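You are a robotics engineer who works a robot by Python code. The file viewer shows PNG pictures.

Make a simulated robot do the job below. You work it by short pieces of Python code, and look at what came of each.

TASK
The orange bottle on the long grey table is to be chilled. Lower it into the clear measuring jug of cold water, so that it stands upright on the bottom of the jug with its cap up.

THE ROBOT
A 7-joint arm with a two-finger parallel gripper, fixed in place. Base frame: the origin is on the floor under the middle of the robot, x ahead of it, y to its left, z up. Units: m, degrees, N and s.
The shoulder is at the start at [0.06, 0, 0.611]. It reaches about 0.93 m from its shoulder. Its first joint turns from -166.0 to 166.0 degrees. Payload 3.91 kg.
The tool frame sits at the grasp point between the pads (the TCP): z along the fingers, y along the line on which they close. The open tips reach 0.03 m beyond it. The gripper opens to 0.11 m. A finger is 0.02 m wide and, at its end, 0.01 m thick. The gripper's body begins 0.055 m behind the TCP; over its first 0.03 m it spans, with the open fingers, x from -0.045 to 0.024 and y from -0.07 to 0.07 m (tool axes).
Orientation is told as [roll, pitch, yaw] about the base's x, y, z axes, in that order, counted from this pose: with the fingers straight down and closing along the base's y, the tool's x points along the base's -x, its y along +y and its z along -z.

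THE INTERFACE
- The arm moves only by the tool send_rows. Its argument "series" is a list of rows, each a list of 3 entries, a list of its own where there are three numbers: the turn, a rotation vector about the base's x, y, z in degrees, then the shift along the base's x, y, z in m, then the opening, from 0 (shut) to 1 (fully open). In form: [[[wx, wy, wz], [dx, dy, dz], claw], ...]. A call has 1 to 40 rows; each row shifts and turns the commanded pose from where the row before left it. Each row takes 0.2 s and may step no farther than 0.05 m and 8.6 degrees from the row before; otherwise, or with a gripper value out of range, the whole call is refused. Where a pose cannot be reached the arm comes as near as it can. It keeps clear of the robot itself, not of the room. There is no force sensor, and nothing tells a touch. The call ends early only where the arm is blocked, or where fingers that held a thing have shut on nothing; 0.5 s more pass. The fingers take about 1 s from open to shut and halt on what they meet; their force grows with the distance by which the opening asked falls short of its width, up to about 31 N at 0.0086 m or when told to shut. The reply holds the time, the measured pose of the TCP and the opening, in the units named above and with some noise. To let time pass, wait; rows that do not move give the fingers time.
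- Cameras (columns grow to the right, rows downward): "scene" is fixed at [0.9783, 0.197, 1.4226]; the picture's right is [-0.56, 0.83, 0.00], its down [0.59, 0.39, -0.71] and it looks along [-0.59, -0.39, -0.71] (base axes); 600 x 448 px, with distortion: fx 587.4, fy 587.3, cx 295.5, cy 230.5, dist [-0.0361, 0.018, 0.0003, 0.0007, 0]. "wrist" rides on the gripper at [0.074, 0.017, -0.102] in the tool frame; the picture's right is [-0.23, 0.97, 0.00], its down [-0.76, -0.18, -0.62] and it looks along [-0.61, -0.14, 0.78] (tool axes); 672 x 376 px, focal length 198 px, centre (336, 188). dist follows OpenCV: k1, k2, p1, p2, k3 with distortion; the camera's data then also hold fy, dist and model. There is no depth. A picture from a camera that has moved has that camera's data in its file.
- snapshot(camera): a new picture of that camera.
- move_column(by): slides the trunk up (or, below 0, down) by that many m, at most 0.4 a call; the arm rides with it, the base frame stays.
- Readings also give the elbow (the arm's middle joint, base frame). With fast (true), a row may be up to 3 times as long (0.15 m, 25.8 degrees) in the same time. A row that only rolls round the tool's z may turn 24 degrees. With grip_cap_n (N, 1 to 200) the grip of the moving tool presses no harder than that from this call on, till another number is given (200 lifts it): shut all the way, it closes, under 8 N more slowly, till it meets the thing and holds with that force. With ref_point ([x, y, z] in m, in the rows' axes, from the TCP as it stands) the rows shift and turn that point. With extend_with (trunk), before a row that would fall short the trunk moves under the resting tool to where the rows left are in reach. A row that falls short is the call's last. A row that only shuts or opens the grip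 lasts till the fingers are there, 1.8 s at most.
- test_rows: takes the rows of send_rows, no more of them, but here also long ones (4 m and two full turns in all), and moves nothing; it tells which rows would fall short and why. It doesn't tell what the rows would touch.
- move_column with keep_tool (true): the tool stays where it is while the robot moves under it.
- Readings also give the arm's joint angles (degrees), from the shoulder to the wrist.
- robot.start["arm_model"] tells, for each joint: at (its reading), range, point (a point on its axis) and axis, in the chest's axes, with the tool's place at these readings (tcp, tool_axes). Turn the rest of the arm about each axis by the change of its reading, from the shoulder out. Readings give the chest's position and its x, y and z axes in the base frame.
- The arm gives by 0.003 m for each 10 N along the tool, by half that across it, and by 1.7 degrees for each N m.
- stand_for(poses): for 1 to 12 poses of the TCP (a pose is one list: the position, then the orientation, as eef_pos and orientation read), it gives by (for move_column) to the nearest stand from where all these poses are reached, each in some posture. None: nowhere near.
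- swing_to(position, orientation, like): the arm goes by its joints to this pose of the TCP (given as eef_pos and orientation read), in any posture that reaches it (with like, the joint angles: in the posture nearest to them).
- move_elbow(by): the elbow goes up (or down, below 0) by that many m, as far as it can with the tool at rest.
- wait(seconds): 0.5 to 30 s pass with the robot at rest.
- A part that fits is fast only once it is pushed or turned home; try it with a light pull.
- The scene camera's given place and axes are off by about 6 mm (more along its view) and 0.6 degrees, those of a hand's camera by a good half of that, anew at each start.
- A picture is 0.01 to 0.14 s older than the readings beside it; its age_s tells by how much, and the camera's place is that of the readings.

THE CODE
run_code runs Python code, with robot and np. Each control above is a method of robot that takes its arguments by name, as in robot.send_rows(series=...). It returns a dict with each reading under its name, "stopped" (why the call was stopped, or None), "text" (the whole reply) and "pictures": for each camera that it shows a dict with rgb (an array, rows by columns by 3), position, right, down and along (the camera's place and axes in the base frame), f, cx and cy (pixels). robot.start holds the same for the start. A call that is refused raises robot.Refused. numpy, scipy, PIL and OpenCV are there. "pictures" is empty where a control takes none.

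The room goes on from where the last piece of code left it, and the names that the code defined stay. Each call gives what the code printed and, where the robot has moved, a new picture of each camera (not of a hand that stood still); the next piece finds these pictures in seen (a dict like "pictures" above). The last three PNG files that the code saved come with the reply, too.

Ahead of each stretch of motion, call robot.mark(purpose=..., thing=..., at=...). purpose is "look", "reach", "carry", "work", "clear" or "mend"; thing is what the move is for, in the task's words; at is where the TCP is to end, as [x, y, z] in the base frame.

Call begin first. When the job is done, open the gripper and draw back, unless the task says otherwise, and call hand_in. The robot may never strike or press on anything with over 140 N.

Request:
begin()

```text
The code runs in /workdir/runs/start0.
t: 0.0
eef_pos: [0.3904, 0.1201, 0.9596]
orientation: [0.1, 0.0, 0.0]
gripper_width: 0.1099
joint angles: [-19.8, 2.4, 0.0, 62.4, 0.0, 115.2, 19.9]
elbow: [0.1107, 0.0191, 0.9823]
trunk travel left (down, up): [-0.166, 0.024]
chest position: [-0.0006, -0.0001, 0.6114]
chest axes: [[1.0, -0.0002, -0.001], [0.0002, 1.0, -0.0016], [0.001, 0.0016, 1.0]]
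at 0 s; pictures: scene, wrist
```

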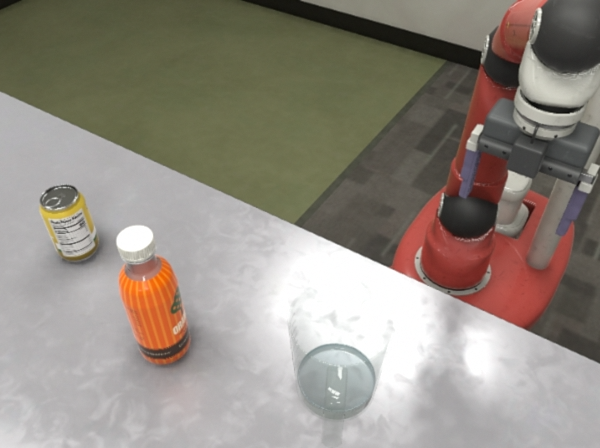

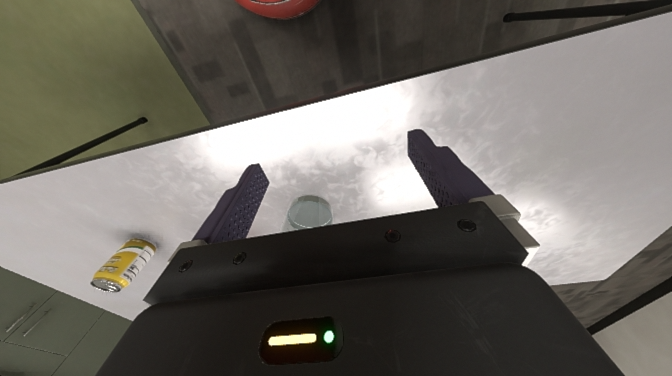

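```python
from PIL import Image
import cv2
st=robot.start
print({k:v for k,v in st.items() if k not in('pictures',)})
for c,p in st['pictures'].items():
    print(c,{k:v for k,v in p.items() if k!='rgb'})
s=st['pictures']['scene']['rgb']
Image.fromarray(s).crop((250,230,440,440)).resize((950,1050),Image.BICUBIC).save('a.png')
Image.fromarray(s).crop((20,170,230,380)).resize((1050,1050),Image.BICUBIC).save('b.png')
w=st['pictures']['wrist']['rgb']
Image.fromarray(w).crop((60,130,400,310)).resize((1360,720),Image.BICUBIC).save('c.png')
```

```text
{'stopped': None, 'text': 't: 0.0\neef_pos: [0.3904, 0.1201, 0.9596]\norientation: [0.1, 0.0, 0.0]\ngripper_width: 0.1099\njoint angles: [-19.8, 2.4, 0.0, 62.4, 0.0, 115.2, 19.9]\nelbow: [0.1107, 0.0191, 0.9823]\ntrunk travel left (down, up): [-0.166, 0.024]\nchest position: [-0.0006, -0.0001, 0.6114]\nchest axes: [[1.0, -0.0002, -0.001], [0.0002, 1.0, -0.0016], [0.001, 0.0016, 1.0]]', 't': 0.0, 'eef_pos': [0.3904, 0.1201, 0.9596], 'orientation': [0.1, 0.0, 0.0], 'gripper_width': 0.1099, 'joint angles': [-19.8, 2.4, 0.0, 62.4, 0.0, 115.2, 19.9], 'elbow': [0.1107, 0.0191, 0.9823], 'trunk travel left (down, up)': [-0.166, 0.024], 'chest position': [-0.0006, -0.0001, 0.6114], 'chest axes': [[1.0, -0.0002, -0.001], [0.0002, 1.0, -0.0016], [0.001, 0.0016, 1.0]], 'arm_model': {'at': [-19.84, 2.36, 0.01, 62.4, 0.02, 115.16, 19.85], 'range': [[-164.0, 164.0], [-84.0, 118.0], [-147.0, 147.0], [2.0, 147.0], [-164.0, 164.0], [-115.0, 115.0], [-172.0, 172.0]], 'point': [[0.0595, -0.0007, -0.1672], [0.0594, -0.001, 0.0003], [0.0636, 0.0004, 0.1125], [0.1092, 0.0166, 0.3729], [0.1879, 0.0449, 0.4546], [0.3878, 0.1169, 0.5551], [0.3879, 0.1171, 0.4851]], 'axis': [[0.001, 0.0016, -1.0], [-0.3393, 0.9407, 0.0011], [0.0376, 0.0124, 0.9992], [-0.3396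, 0.9406, 0.0011], [0.8503, 0.3064, 0.4279], [-0.3397, 0.9405, 0.0015], [0.0024, 0.0024, -1.0]], 'slides': [False, False, False, False, False, False, False], 'tcp': [0.3882, 0.1174, 0.3501], 'tool_axes': [[-1.0, -0.0001, -0.0024], [-0.0001, 1.0, 0.0024], [0.0024, 0.0024, -1.0]]}}
scene {'position': array([0.9783, 0.197 , 1.4226]), 'right': array([-0.5556,  0.8315,  0.    ]), 'down': array([ 0.5877,  0.3927, -0.7074]), 'along': array([-0.5882, -0.393 , -0.7068]), 'f': 587.4, 'cx': 295.5, 'cy': 230.5, 'fy': 587.3, 'dist': array([-0.0361,  0.018 ,  0.0003,  0.0007,  0.    ]), 'model': 'radial', 'age_s': 0.041}
wrist {'position': array([0.3157, 0.137 , 1.0598]), 'right': array([ 2.282e-01,  9.736e-01, -3.000e-04]), 'down': array([ 0.761 , -0.1782,  0.6238]), 'along': array([ 0.6072, -0.1426, -0.7816]), 'f': 197.5, 'cx': 336.0, 'cy': 188.0, 'age_s': 0.047}
at 0 s; pictures: a.png, b.png, c.png
```

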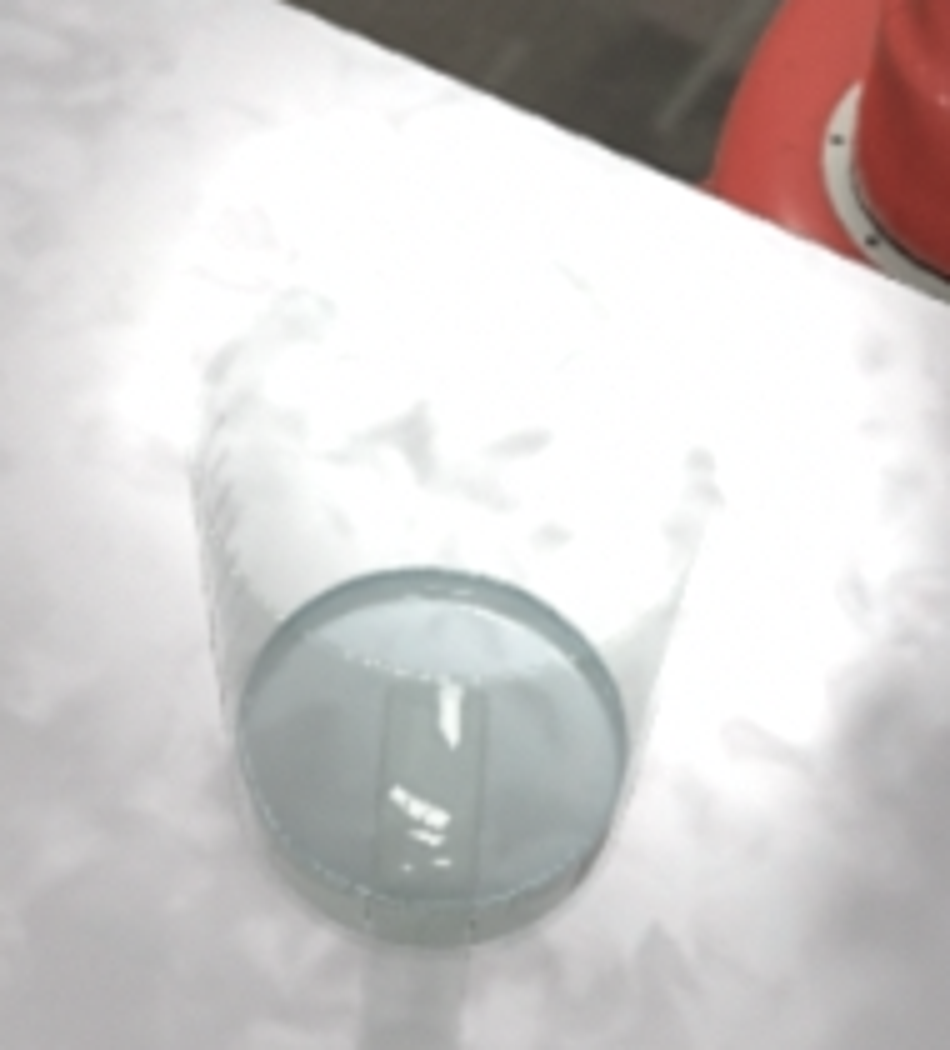

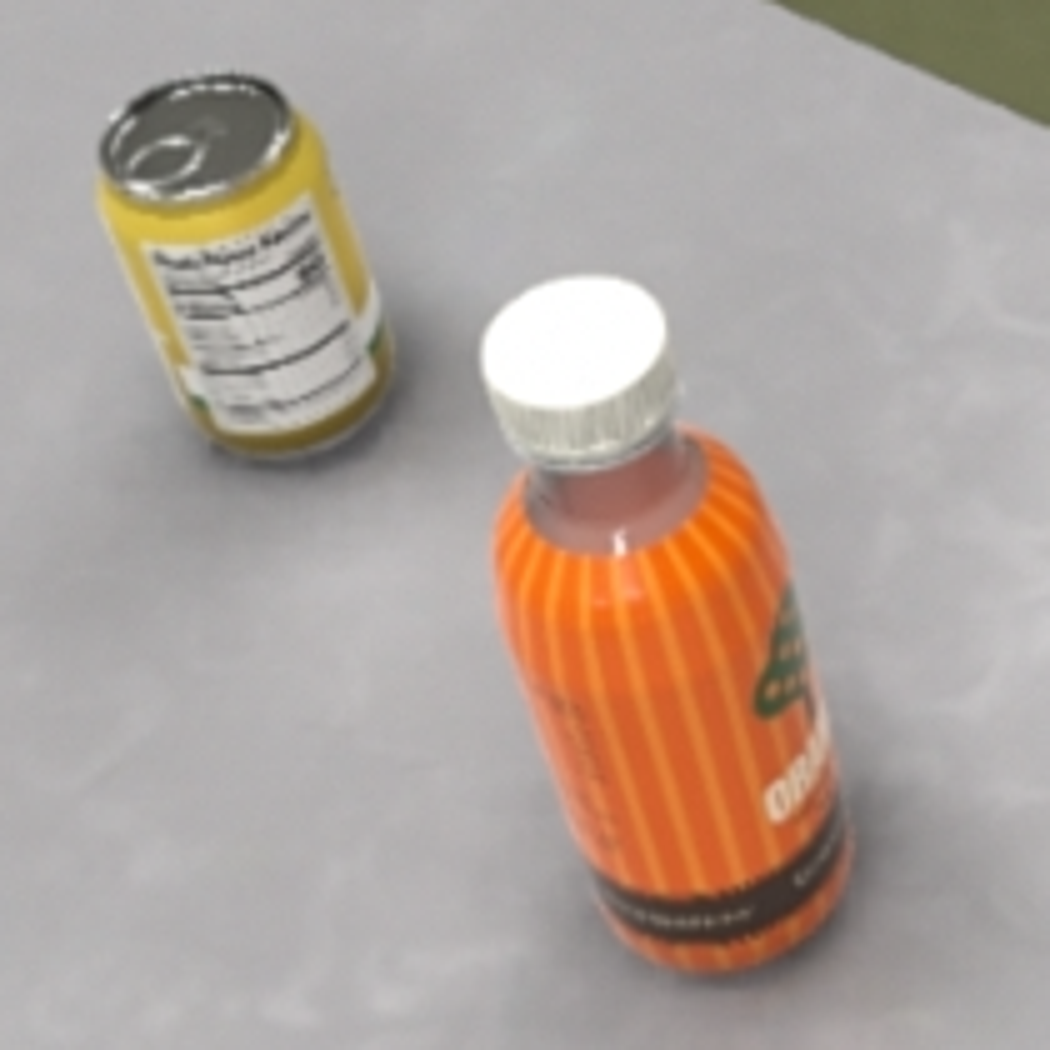

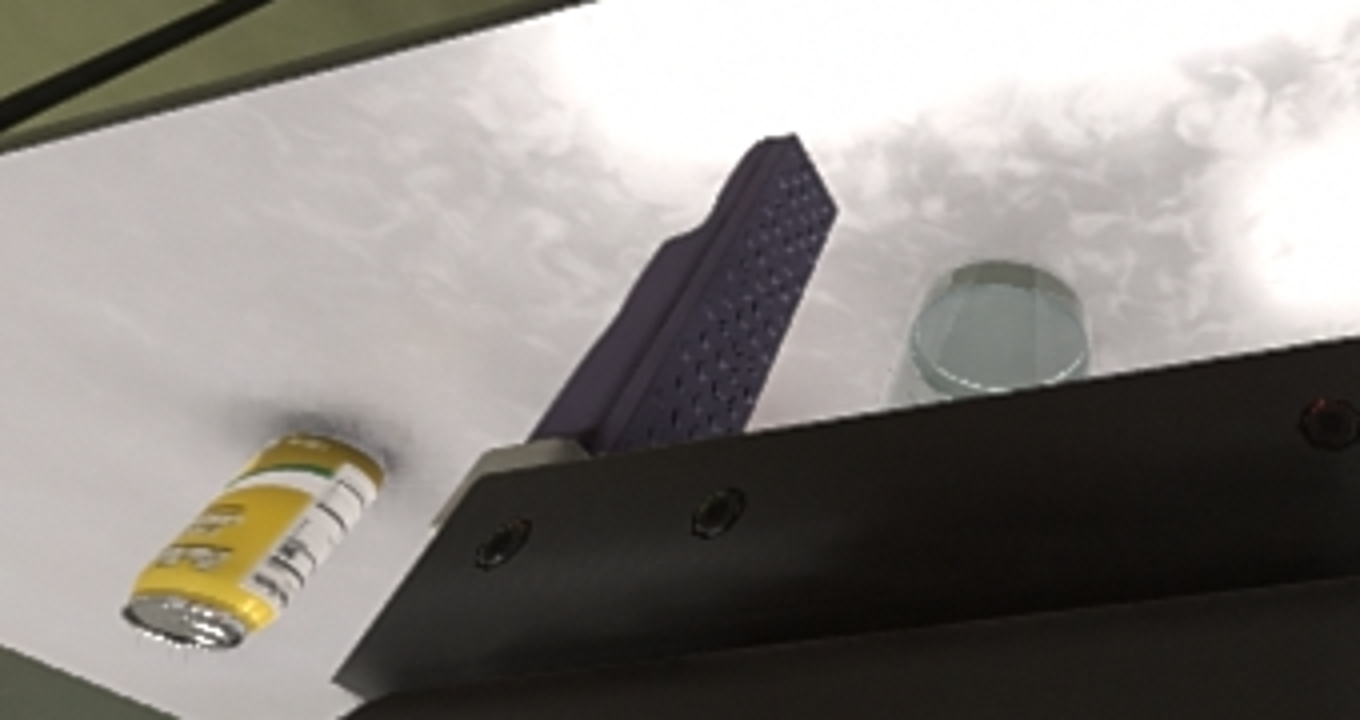

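```python
def ray(p,u,v):
    if 'dist' in p:
        K=np.array([[p['f'],0,p['cx']],[0,p['fy'],p['cy']],[0,0,1]])
        x,y=cv2.undistortPoints(np.array([[[u,v]]],float),K,np.array(p['dist']))[0,0]
    else: x,y=(u-p['cx'])/p['f'],(v-p['cy'])/p['f']
    d=np.array(p['along'])+x*np.array(p['right'])+y*np.array(p['down'])
    return np.array(p['position']),d/np.linalg.norm(d)
def proj(p,P):
    P=np.atleast_2d(P)-p['position']
    z=P@p['along'];x=P@p['right']/z;y=P@p['down']/z
    if 'dist' in p:
        k1,k2,p1,p2,k3=p['dist'];r2=x*x+y*y;g=1+k1*r2+k2*r2*r2+k3*r2**3
        x,y=x*g+2*p1*x*y+p2*(r2+2*x*x),y*g+p1*(r2+2*y*y)+2*p2*x*y
    return np.c_[p['f']*x+p['cx'],p.get('fy',p['f'])*y+p['cy']]
def tri(*rays):
    A=sum(np.eye(3)-np.outer(d,d) for o,d in rays);b=sum((np.eye(3)-np.outer(d,d))@o for o,d in rays)
    P=np.linalg.solve(A,b);return P,[np.linalg.norm(np.cross(P-o,d)) for o,d in rays]
def onz(p,u,v,z):
    o,d=ray(p,u,v);return o+d*(z-o[2])/d[2]
def avg(cam,n=8):
    L=[robot.snapshot(camera=cam)['pictures'][cam] for i in range(n)]
    p=dict(L[-1]);p['rgb']=np.mean([l['rgb'].astype(float) for l in L],0)
    for k in('position','right','down','along'):p[k]=np.mean([l[k] for l in L],0)
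    return p
S0=avg('scene',12);W0=avg('wrist',12)
print('can top',tri(ray(S0,20+198/5-.5,170+137/5-.5),ray(W0,60+184/4-.5,130+620/4-.5)))
print('water',tri(ray(S0,250+433/5-.5,230+735/5-.5),ray(W0,60+1000/4-.5,130+341/4-.5)))
for z in(.70,.72,.74,.76,.78):
    print(z,[onz(S0,u,v,z).round(3) for u,v in((0,92),(300,226),(599,363))],[onz(W0,u,v,z).round(3) for u,v in((0,182),(209,130),(671,12))])
def crop(p,box,k,name,lo=0,hi=255,pts=None):
    a=np.clip((p['rgb'].astype(float)-lo)/(hi-lo)*255,0,255).astype(np.uint8)
    im=np.array(Image.fromarray(a).crop(box).resize(((box[2]-box[0])*k,(box[3]-box[1])*k),Image.BICUBIC))
    if pts is not None:
        for P,col in pts:
            for u,v in proj(p,P):
                cv2.circle(im,(int(round((u-box[0]+.5)*k)),int(round((v-box[1]+.5)*k))),1,col,-1)
    Image.fromarray(im).save(name)
crop(S0,(250,230,440,448),5,'a.png',170,255)
crop(W0,(260,170,360,245),10,'b.png',90,230)
```

```text
can top (array([ 0.63067601, -0.46044991,  0.84666182]), [np.float64(0.004999029111078399), np.float64(0.00499902911107822)])
water (array([0.6131491 , 0.01182185, 0.75368709]), [np.float64(0.005019818346812776), np.float64(0.005019818346812786)])
0.7 [array([ 0.38 , -1.024,  0.7  ]), array([ 0.363, -0.204,  0.7  ]), array([0.359, 0.305, 0.7  ])] [array([ 0.404, -0.67 ,  0.7  ]), array([ 0.404, -0.13 ,  0.7  ]), array([0.401, 0.585, 0.7  ])]
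0.72 [array([ 0.396, -0.99 ,  0.72 ]), array([ 0.38 , -0.193,  0.72 ]), array([0.376, 0.302, 0.72 ])] [array([ 0.399, -0.625,  0.72 ]), array([ 0.399, -0.115,  0.72 ]), array([0.396, 0.561, 0.72 ])]
0.74 [array([ 0.413, -0.957,  0.74 ]), array([ 0.397, -0.182,  0.74 ]), array([0.393, 0.299, 0.74 ])] [array([ 0.394, -0.58 ,  0.74 ]), array([ 0.394, -0.1  ,  0.74 ]), array([0.391, 0.536, 0.74 ])]
0.76 [array([ 0.429, -0.923,  0.76 ]), array([ 0.414, -0.171,  0.76 ]), array([0.41 , 0.296, 0.76 ])] [array([ 0.389, -0.535,  0.76 ]), array([ 0.389, -0.086,  0.76 ]), array([0.387, 0.511, 0.76 ])]
0.78 [array([ 0.446, -0.889,  0.78 ]), array([ 0.431, -0.16 ,  0.78 ]), array([0.427, 0.293, 0.78 ])] [array([ 0.384, -0.49 ,  0.78 ]), array([ 0.384, -0.071,  0.78 ]), array([0.382, 0.486, 0.78 ])]
at 0 s; pictures: a.png, b.png
```

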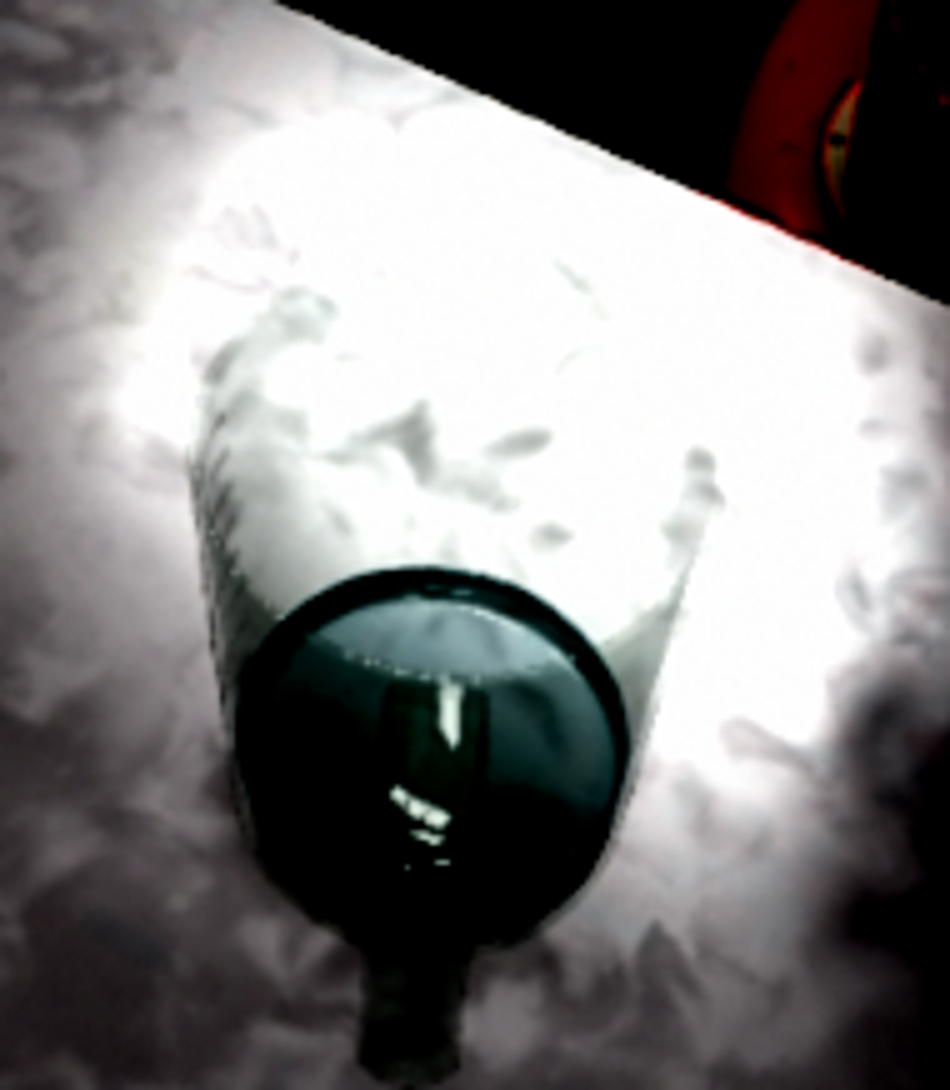

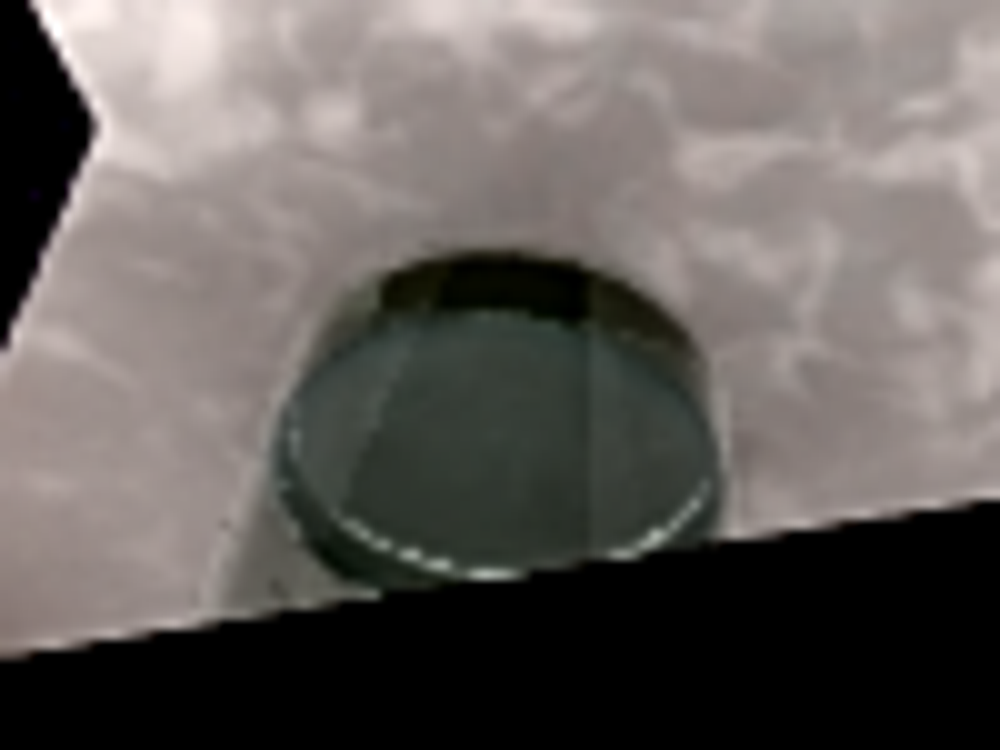

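```python
from scipy.optimize import least_squares
def circ(c,r,n=120):
    t=np.linspace(0,2*np.pi,n);return np.c_[c[0]+r*np.cos(t),c[1]+r*np.sin(t),np.full(n,c[2])]
def fitc(p,px,z):
    P=np.array([onz(p,u,v,z) for u,v in px])
    f=lambda q:np.hypot(P[:,0]-q[0],P[:,1]-q[1])-q[2]
    r=least_squares(f,[*P.mean(0)[:2],.03]);return r.x.round(4),np.abs(r.fun).max().round(4)
def U(box,k,L):return [(box[0]+u/k-.5,box[1]+v/k-.5) for u,v in L]
capT=U((20,170),5,[(481,355),(500,310),(540,283),(590,274),(640,287),(667,325),(650,370),(600,400),(545,408),(500,393)])
botB=U((20,170),5,[(612,930),(650,960),(710,974),(770,960),(820,925),(848,885)])
rim=U((250,230),5,[(195,450),(215,540),(270,615),(345,655),(440,678),(520,672),(600,645),(670,598),(720,500),(205,375),(280,295)])
wat=U((250,230),5,[(237,735),(270,635),(340,582),(430,566),(520,585),(590,640),(629,740)])
inb=U((250,230),5,[(245,770),(283,845),(360,892),(440,904),(520,888),(590,835),(617,750),(590,665),(520,612),(430,597),(330,615),(270,675)])
outb=U((250,230),5,[(262,860),(320,920),(430,948),(510,935),(580,885),(610,840)])
for z in(.725,.735,.745):print(z,'bottle base',fitc(S0,botB,z),'jug base',fitc(S0,outb,z))
for z in(.90,.91,.92,.93,.94,.95,.96):print(z,'cap',fitc(S0,capT,z))
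for z in(.74,.75,.76,.77):print(z,'inb',fitc(S0,inb,z),'wat',fitc(S0,wat,z))
for z in(.84,.85,.86,.87,.88,.89):print(z,'rim',fitc(S0,rim,z))
crop(S0,(440,90,600,250),6,'a.png',pts=[(np.array([[.3904+dx,.1201+sy*dy,.9596-.03] for dx in(-.01,.01) for sy in(-1,1) for dy in(.055,.065)]),(0,255,0))])
crop(W0,(180,100,540,260),4,'b.png',pts=[(np.array([[.3904+dx,.1201+sy*dy,.9596-.03] for dx in(-.01,.01) for sy in(-1,1) for dy in(.055,.065)]),(0,255,0))])
crop(S0,(250,230,440,448),5,'c.png',110,255)
```

```text
0.725 bottle base (array([ 0.6864, -0.2207,  0.0361]), np.float64(0.0003)) jug base (array([0.609 , 0.0129, 0.0516]), np.float64(0.0007))
0.735 bottle base (array([ 0.6906, -0.2147,  0.0356]), np.float64(0.0003)) jug base (array([0.6143, 0.0155, 0.0509]), np.float64(0.0007))
0.745 bottle base (array([ 0.6948, -0.2087,  0.0351]), np.float64(0.0003)) jug base (array([0.6196, 0.0182, 0.0501]), np.float64(0.0007))
0.9 cap (array([ 0.6654, -0.2542,  0.0233]), np.float64(0.0005))
0.91 cap (array([ 0.6714, -0.2455,  0.0228]), np.float64(0.0005))
0.92 cap (array([ 0.6773, -0.2369,  0.0224]), np.float64(0.0005))
0.93 cap (array([ 0.6833, -0.2283,  0.0219]), np.float64(0.0005))
0.94 cap (array([ 0.6893, -0.2196,  0.0215]), np.float64(0.0005))
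0.95 cap (array([ 0.6953, -0.211 ,  0.021 ]), np.float64(0.0005))
0.96 cap (array([ 0.7013, -0.2024,  0.0206]), np.float64(0.0005))
0.74 inb (array([0.6093, 0.0142, 0.0478]), np.float64(0.0024)) wat (array([0.6056, 0.0124, 0.0517]), np.float64(0.0004))
0.75 inb (array([0.6147, 0.0169, 0.0471]), np.float64(0.0024)) wat (array([0.611 , 0.0151, 0.051 ]), np.float64(0.0004))
0.76 inb (array([0.6201, 0.0196, 0.0464]), np.float64(0.0023)) wat (array([0.6165, 0.0178, 0.0502]), np.float64(0.0004))
0.77 inb (array([0.6255, 0.0222, 0.0457]), np.float64(0.0023)) wat (array([0.6219, 0.0205, 0.0495]), np.float64(0.0004))
0.84 rim (array([0.5907, 0.0038, 0.0643]), np.float64(0.0012))
0.85 rim (array([0.5973, 0.0071, 0.0632]), np.float64(0.0012))
0.86 rim (array([0.604 , 0.0104, 0.0621]), np.float64(0.0012))
0.87 rim (array([0.6106, 0.0137, 0.061 ]), np.float64(0.0012))
0.88 rim (array([0.6173, 0.017 , 0.0599]), np.float64(0.0011))
0.89 rim (array([0.6239, 0.0203, 0.0588]), np.float64(0.0011))
at 0 s; pictures: a.png, b.png, c.png
```

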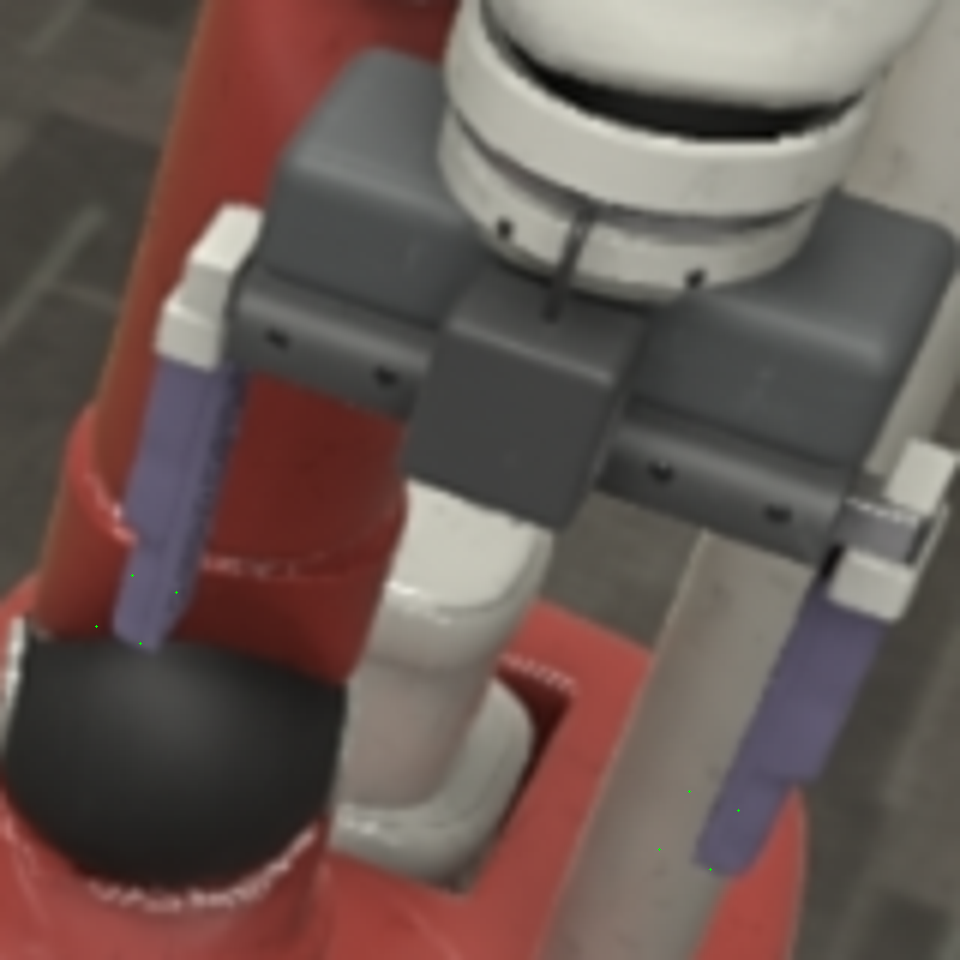

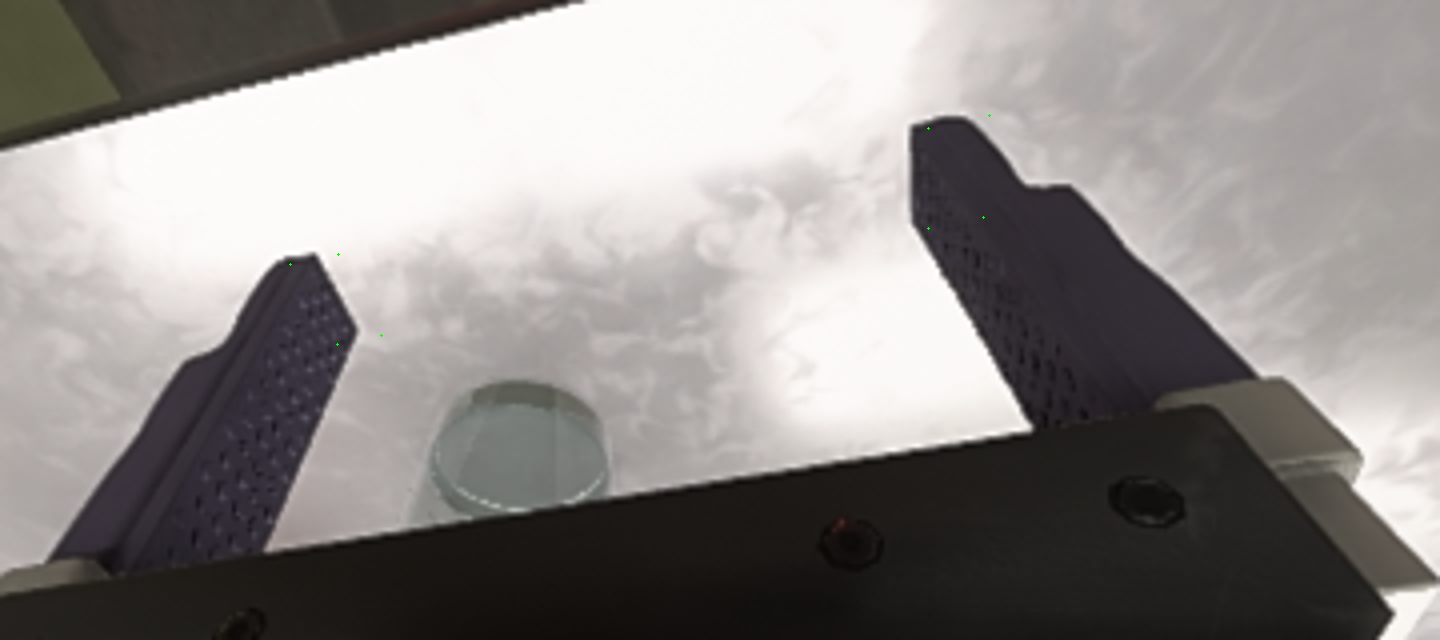

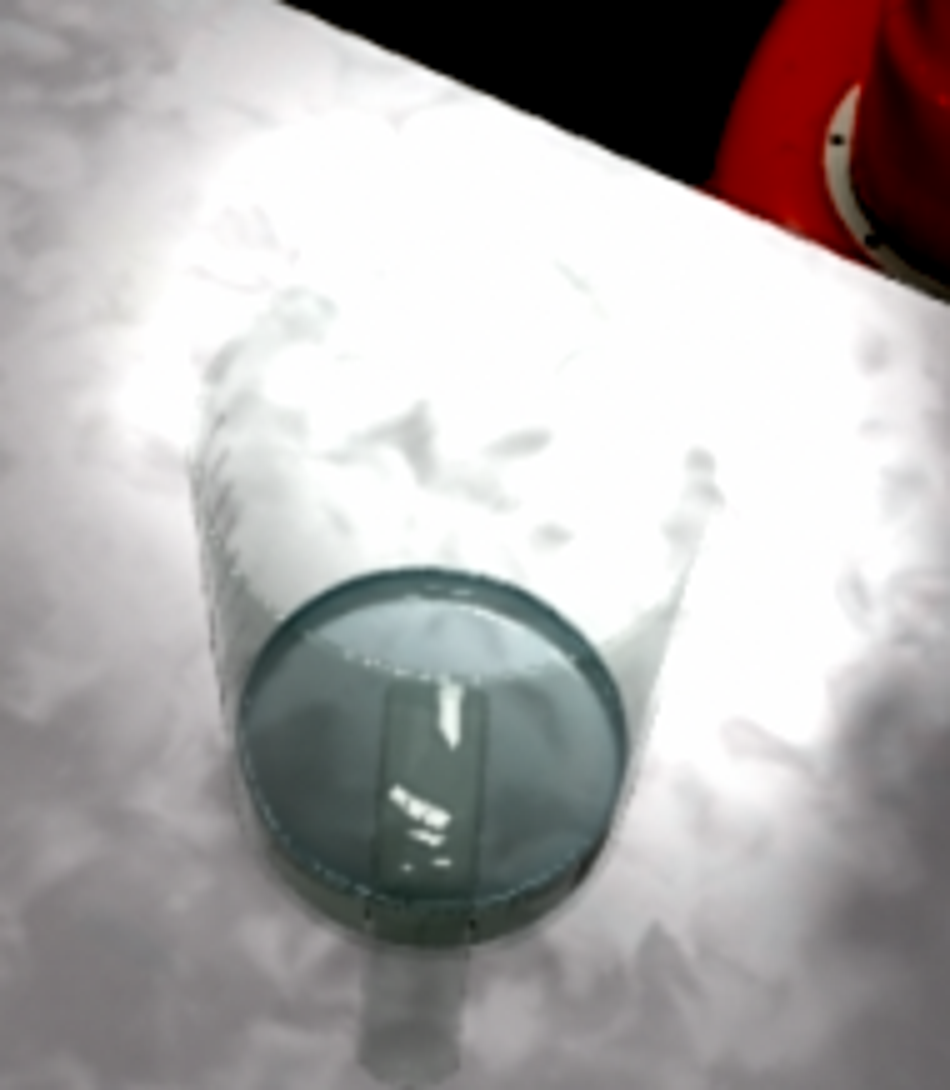

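```python
from scipy.spatial.transform import Rotation as Rot, Slerp
def RO(o):return Rot.from_euler('xyz',o,degrees=True)
def rows_from(poses,p0,o0):
    rows=[];p=np.array(p0,float);R=RO(o0)
    for q,Q,g in poses:
        if not isinstance(Q,Rot):Q=RO(Q)
        rows.append([(Q*R.inv()).as_rotvec(degrees=True).tolist(),(np.array(q)-p).tolist(),float(g)]);p=np.array(q,float);R=Q
    return rows
print(robot.stand_for(poses=[[.692,-.218,.945,0,0,0]])['text'])
for pit in(-70,-75):
    plan=[([.60,-.187,.968],[0,pit,-19],.8),([.692,-.218,.935],[0,pit,-19],.8),([.692,-.218,.99],[0,pit,-19],0),([.655,-.125,1.11],[0,pit,-12],0),([.616,.012,1.11],[0,pit,1],0),([.616,.012,.945],[0,pit,1],0),([.52,.01,.98],[0,pit,1],.8)]
    print(pit,robot.test_rows(series=rows_from(plan,st['eef_pos'],st['orientation']))['text'])
B=np.array([.6915,-.2155])
prof=[(.9445,.0213),(.925,.0213),(.92,.02),(.90,.0245),(.87,.036),(.745,.036)]
crop(S0,(100,210,210,375),7,'a.png',pts=[(circ([*B,z],r),(0,0,255)) for z,r in prof])
crop(S0,(105,215,185,295),13,'b.png')
```

```text
by: None
-70 every row is in reach
-75 every row is in reach
at 0 s; pictures: scene, wrist, a.png, b.png
```

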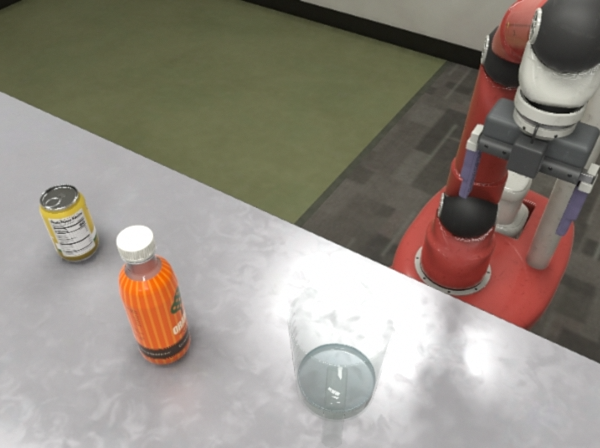

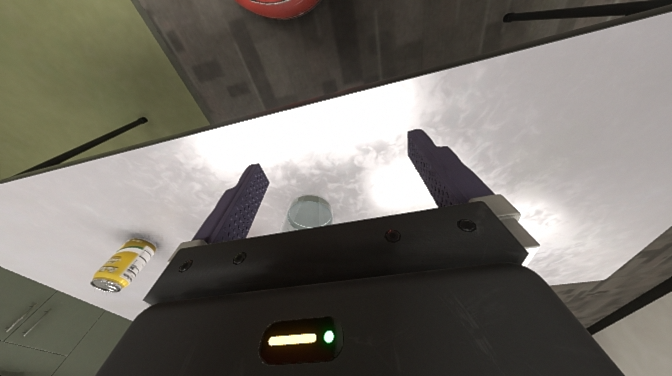

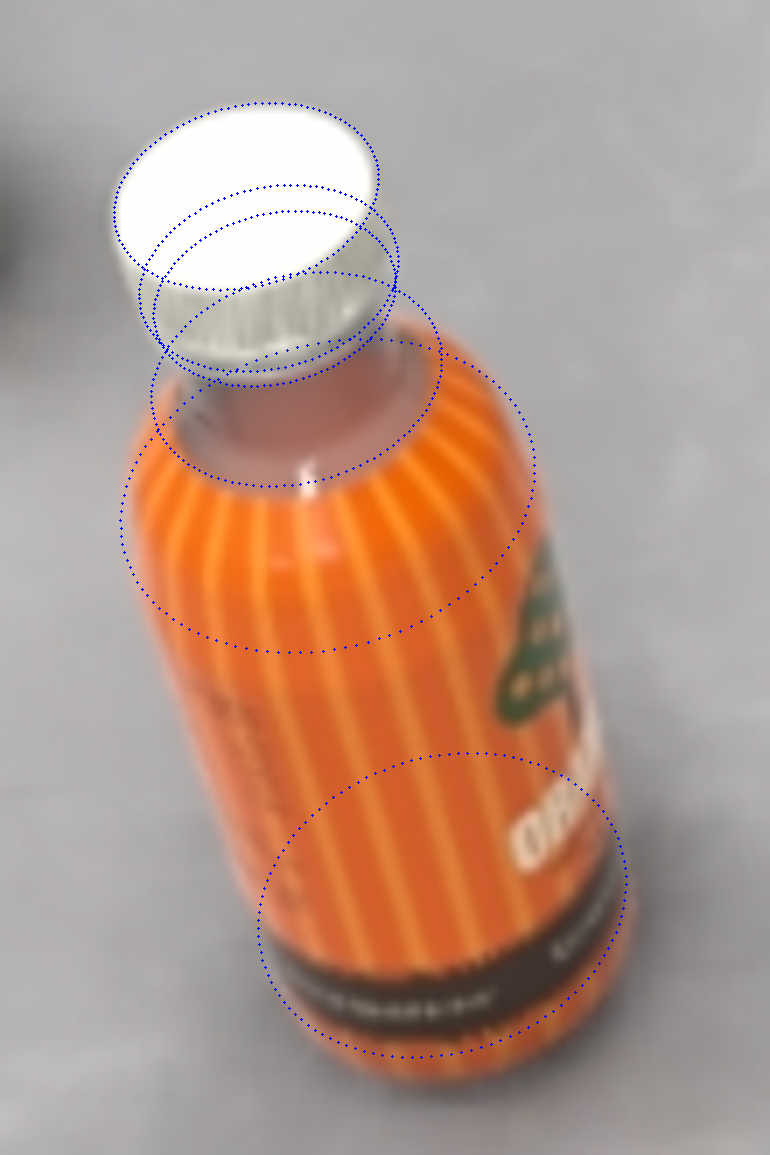

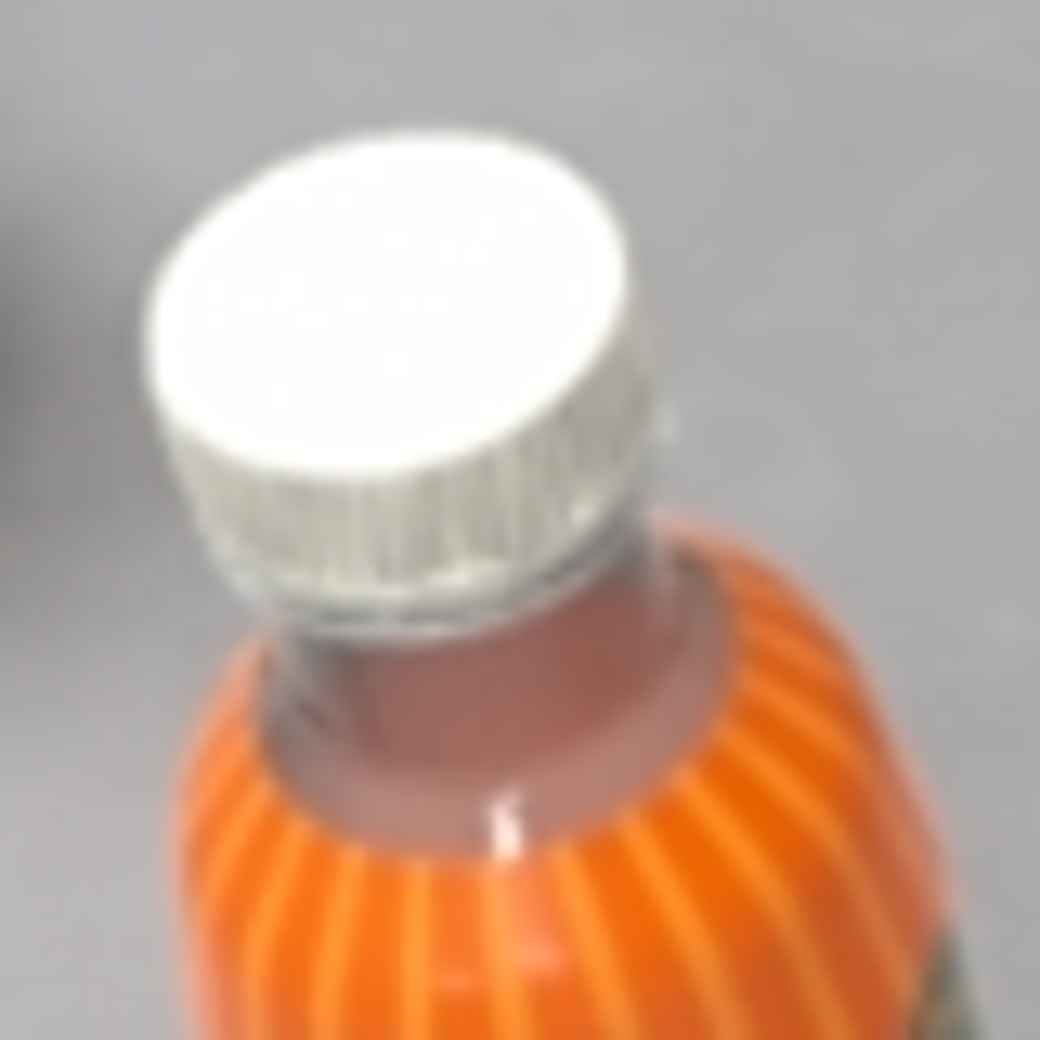

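```python
R0=np.diag([-1.,1,-1])
Rt0=RO(st['orientation']).as_matrix()@R0
camT={k:Rt0.T@W0[k] for k in('right','down','along')};camP=Rt0.T@(W0['position']-st['eef_pos'])
def wcam(p,Q):
    R=Q.as_matrix()@R0
    return dict(position=p+R@camP,f=197.5,cx=336.,cy=188.,**{k:R@v for k,v in camT.items()})
def bez(C,s):
    C=np.array(C,float)
    while len(C)>1:C=C[:-1]*(1-s)+C[1:]*s
    return C[0]
G=np.array([.693,-.219,.934]);Og=[0,-70,-19]
ax=RO(Og).apply([0,0,-1])
C=[st['eef_pos'],[.46,-.02,.985],G-.15*ax,G]
sl=Slerp([0,1],Rot.concatenate([RO(st['orientation']),RO(Og)]))
ori=lambda s:sl(min(1,s/.8))
for s in np.linspace(0,1,11):
    p=bez(C,s);c=wcam(p,ori(s))
    print(round(s,1),p.round(3),ori(s).as_euler('xyz',degrees=True).round(0),proj(c,[[.693,-.219,.944],[.693,-.219,.735],[.616,.012,.876],[.616,.012,.735]]).round(0).tolist())
```

```text
0.0 [0.39 0.12 0.96] [0. 0. 0.] [[197.0, 336.0], [240.0, 243.0], [305.0, 266.0], [313.0, 209.0]]
0.1 [0.412 0.078 0.966] [-1. -9. -2.] [[230.0, 297.0], [257.0, 212.0], [330.0, 231.0], [331.0, 176.0]]
0.2 [0.436 0.035 0.972] [ -2. -17.  -4.] [[254.0, 265.0], [270.0, 182.0], [353.0, 198.0], [348.0, 140.0]]
0.3 [ 0.461 -0.006  0.975] [ -3. -26.  -6.] [[273.0, 237.0], [280.0, 151.0], [378.0, 164.0], [367.0, 98.0]]
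0.4 [ 0.489 -0.047  0.976] [ -4. -35.  -7.] [[287.0, 212.0], [287.0, 118.0], [408.0, 127.0], [390.0, 44.0]]
0.5 [ 0.518 -0.085  0.976] [ -4. -44.  -9.] [[300.0, 189.0], [290.0, 79.0], [452.0, 81.0], [427.0, -37.0]]
0.6 [ 0.549 -0.12   0.972] [ -4. -53. -12.] [[310.0, 169.0], [290.0, 30.0], [530.0, 14.0], [503.0, -194.0]]
0.7 [ 0.582 -0.152  0.967] [ -3. -61. -14.] [[320.0, 154.0], [283.0, -37.0], [728.0, -119.0], [806.0, -788.0]]
0.8 [ 0.617 -0.18   0.959] [  0. -70. -19.] [[328.0, 147.0], [262.0, -145.0], [2325.0, -987.0], [-553.0, 1781.0]]
0.9 [ 0.654 -0.202  0.948] [  0. -70. -19.] [[336.0, 165.0], [249.0, -226.0], [-1078.0, 787.0], [-62.0, 791.0]]
1.0 [ 0.693 -0.219  0.934] [  0. -70. -19.] [[340.0, 198.0], [210.0, -375.0], [-217.0, 331.0], [74.0, 525.0]]
at 0 s; pictures: none, as the robot has not moved
```

```python
cur=[np.array(st['eef_pos']),list(st['orientation'])]
def go(poses,**kw):
    global last
    rows=rows_from(poses,*cur)
    last=robot.send_rows(series=rows,**kw)
    Q=poses[-1][1];Q=Q if isinstance(Q,Rot) else RO(Q)
    cur[0]=np.array(poses[-1][0],float);cur[1]=Q.as_euler('xyz',degrees=True).tolist()
    print('cmd',cur[0].round(4),np.round(cur[1],1),'stopped',last['stopped']);print(last['text'])
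    return last
robot.mark(purpose='reach',thing='orange bottle',at=G.tolist())
ss=[.025,.07,.135,.205,.28,.355,.425,.475,.5]
r=go([(bez(C,s),ori(s),1) for s in ss])
W1=avg('wrist',10);S1=avg('scene',10);r1=r
J=np.array([.616,.012]);B=G[:2].copy()
pts=[(circ([*B,.944],.0213,40),(0,0,255)),(circ([*B,.735],.0355,40),(0,0,255)),(circ([*J,.876],.0603,60),(255,0,0)),(circ([*J,.735],.051,60),(255,0,0))]
crop(W1,(240,55,360,215),7,'a.png',pts=pts)
crop(W1,(360,0,560,150),7,'b.png',100,255,pts=pts)
```

```text
cmd [ 0.5178 -0.0848  0.9756] [ -3.8 -43.7  -9.4] stopped None
t: 2.9
eef_pos: [0.5191, -0.0856, 0.975]
orientation: [-3.7, -43.9, -9.4]
gripper_width: 0.1099
joint angles: [-6.6, -5.3, -13.8, 78.2, -7.0, 63.3, 4.0]
elbow: [0.0622, -0.0091, 0.9868]
joints allow a turn about the tool's z of: [170.0, -180.0]
trunk travel left (down, up): [-0.166, 0.024]
chest position: [-0.0007, -0.0006, 0.6114]
chest axes: [[1.0, 0.0, -0.0009], [0.0, 1.0, -0.0008], [0.0009, 0.0008, 1.0]]
at 3 s; pictures: scene, wrist, a.png, b.png
```

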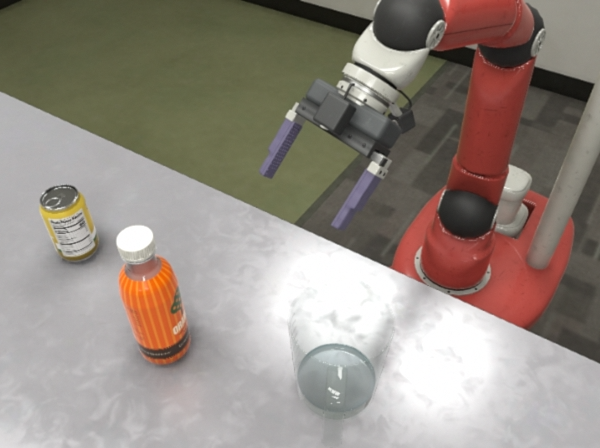

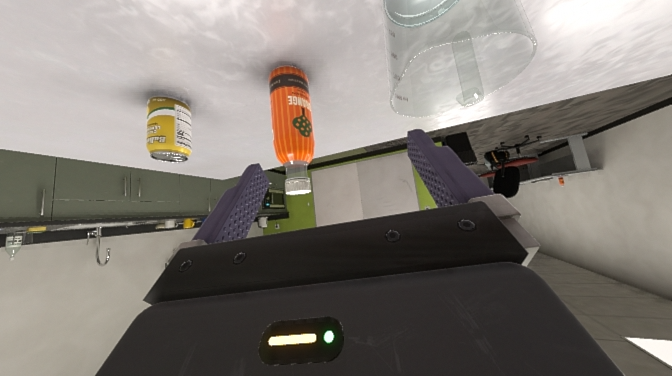

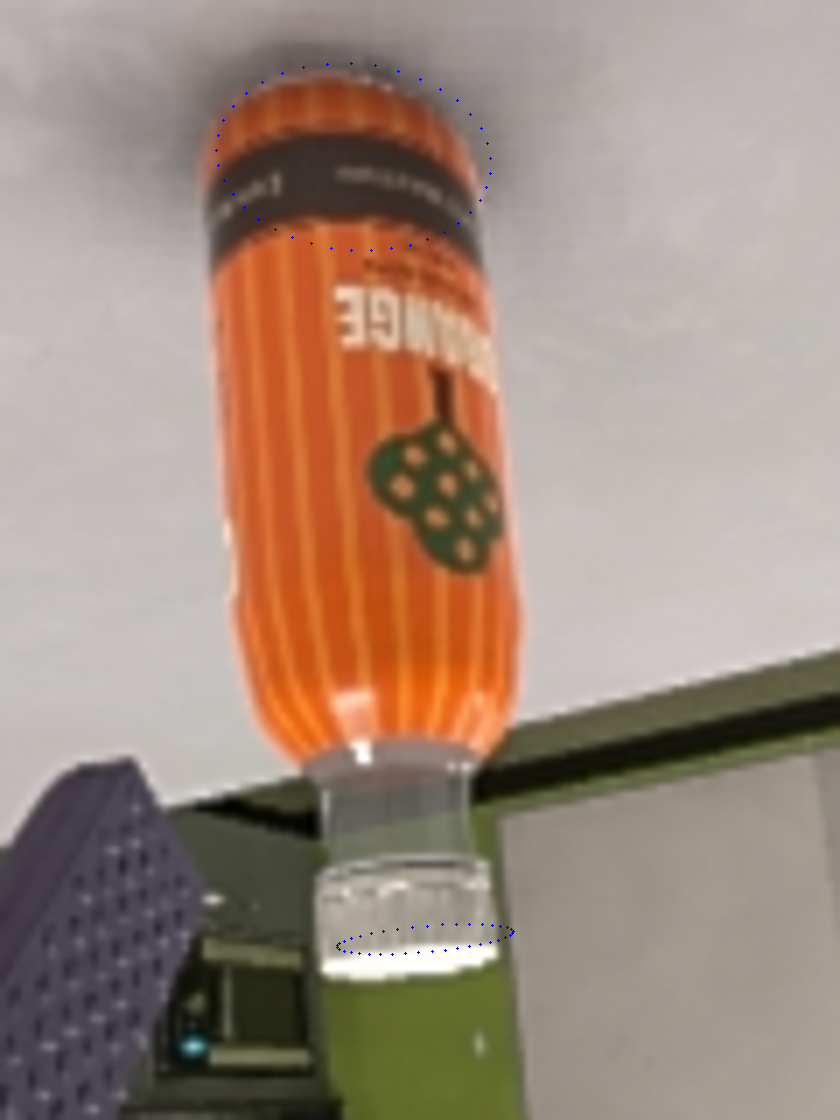

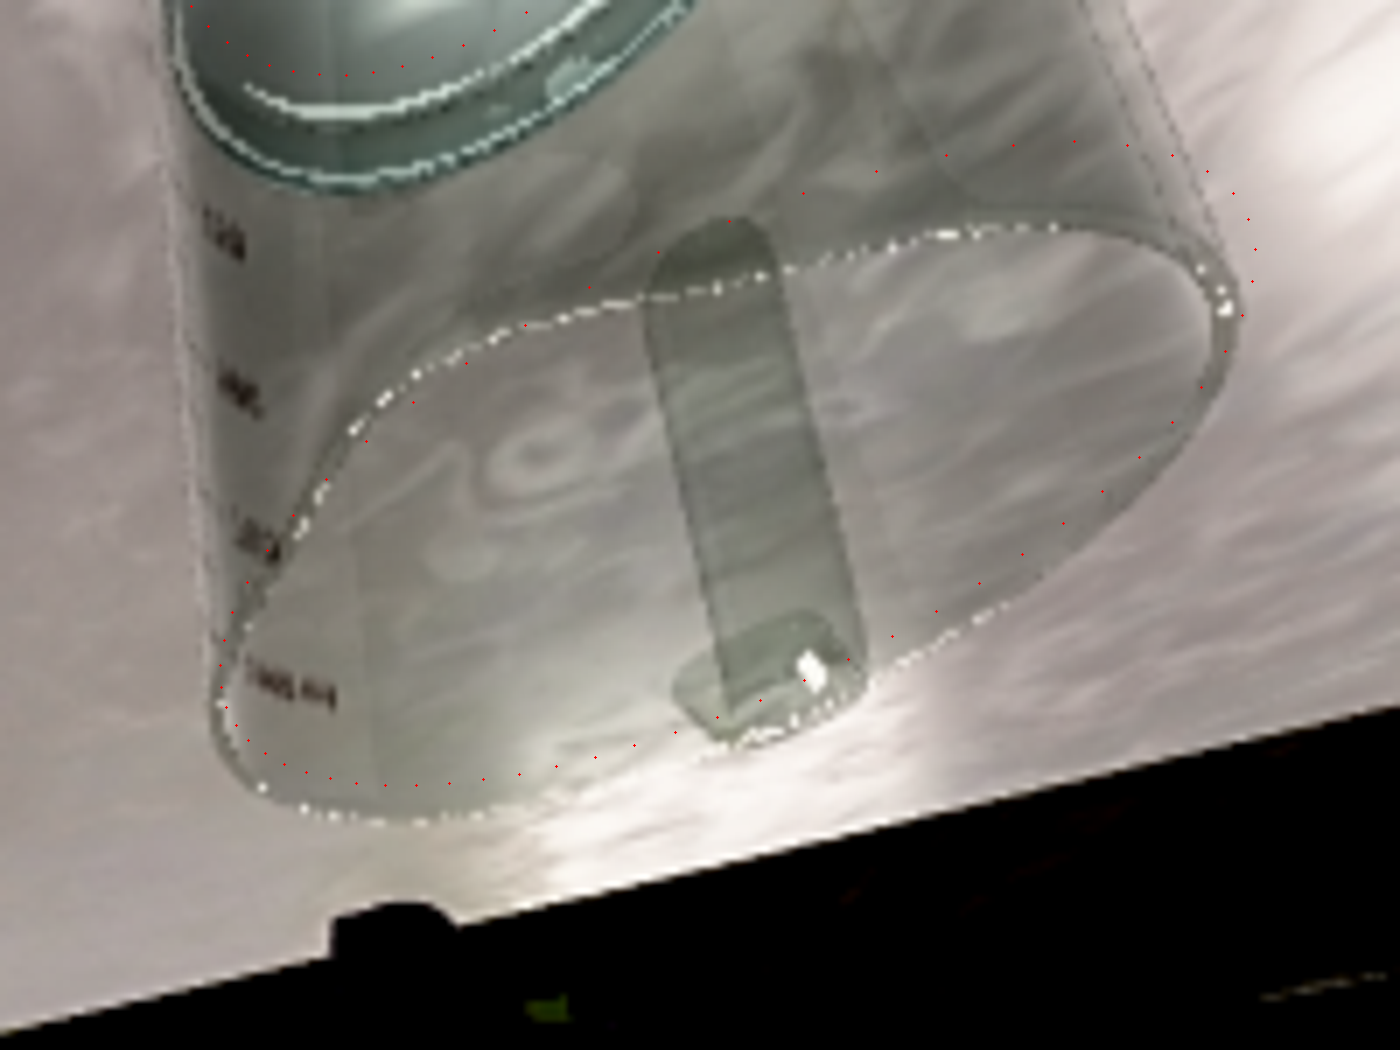

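```python
def toolpts(r,L):
    R=RO(r['orientation']).as_matrix()@R0
    return np.array(r['eef_pos'])+np.array(L)@R.T
tips=[[dx,sy*.055,.03] for dx in(-.01,.01) for sy in(-1,1)]
crop(S1,(245,130,385,240),9,'a.png',pts=[(toolpts(r1,tips),(0,255,0))])
crop(W1,(135,85,205,175),11,'b.png')
crop(S1,(270,250,420,440),6,'c.png',150,255,pts=[(circ([.6145,.0155,.876],.0603,60),(255,0,0))])
```

```text
at 3 s; pictures: a.png, b.png, c.png
```

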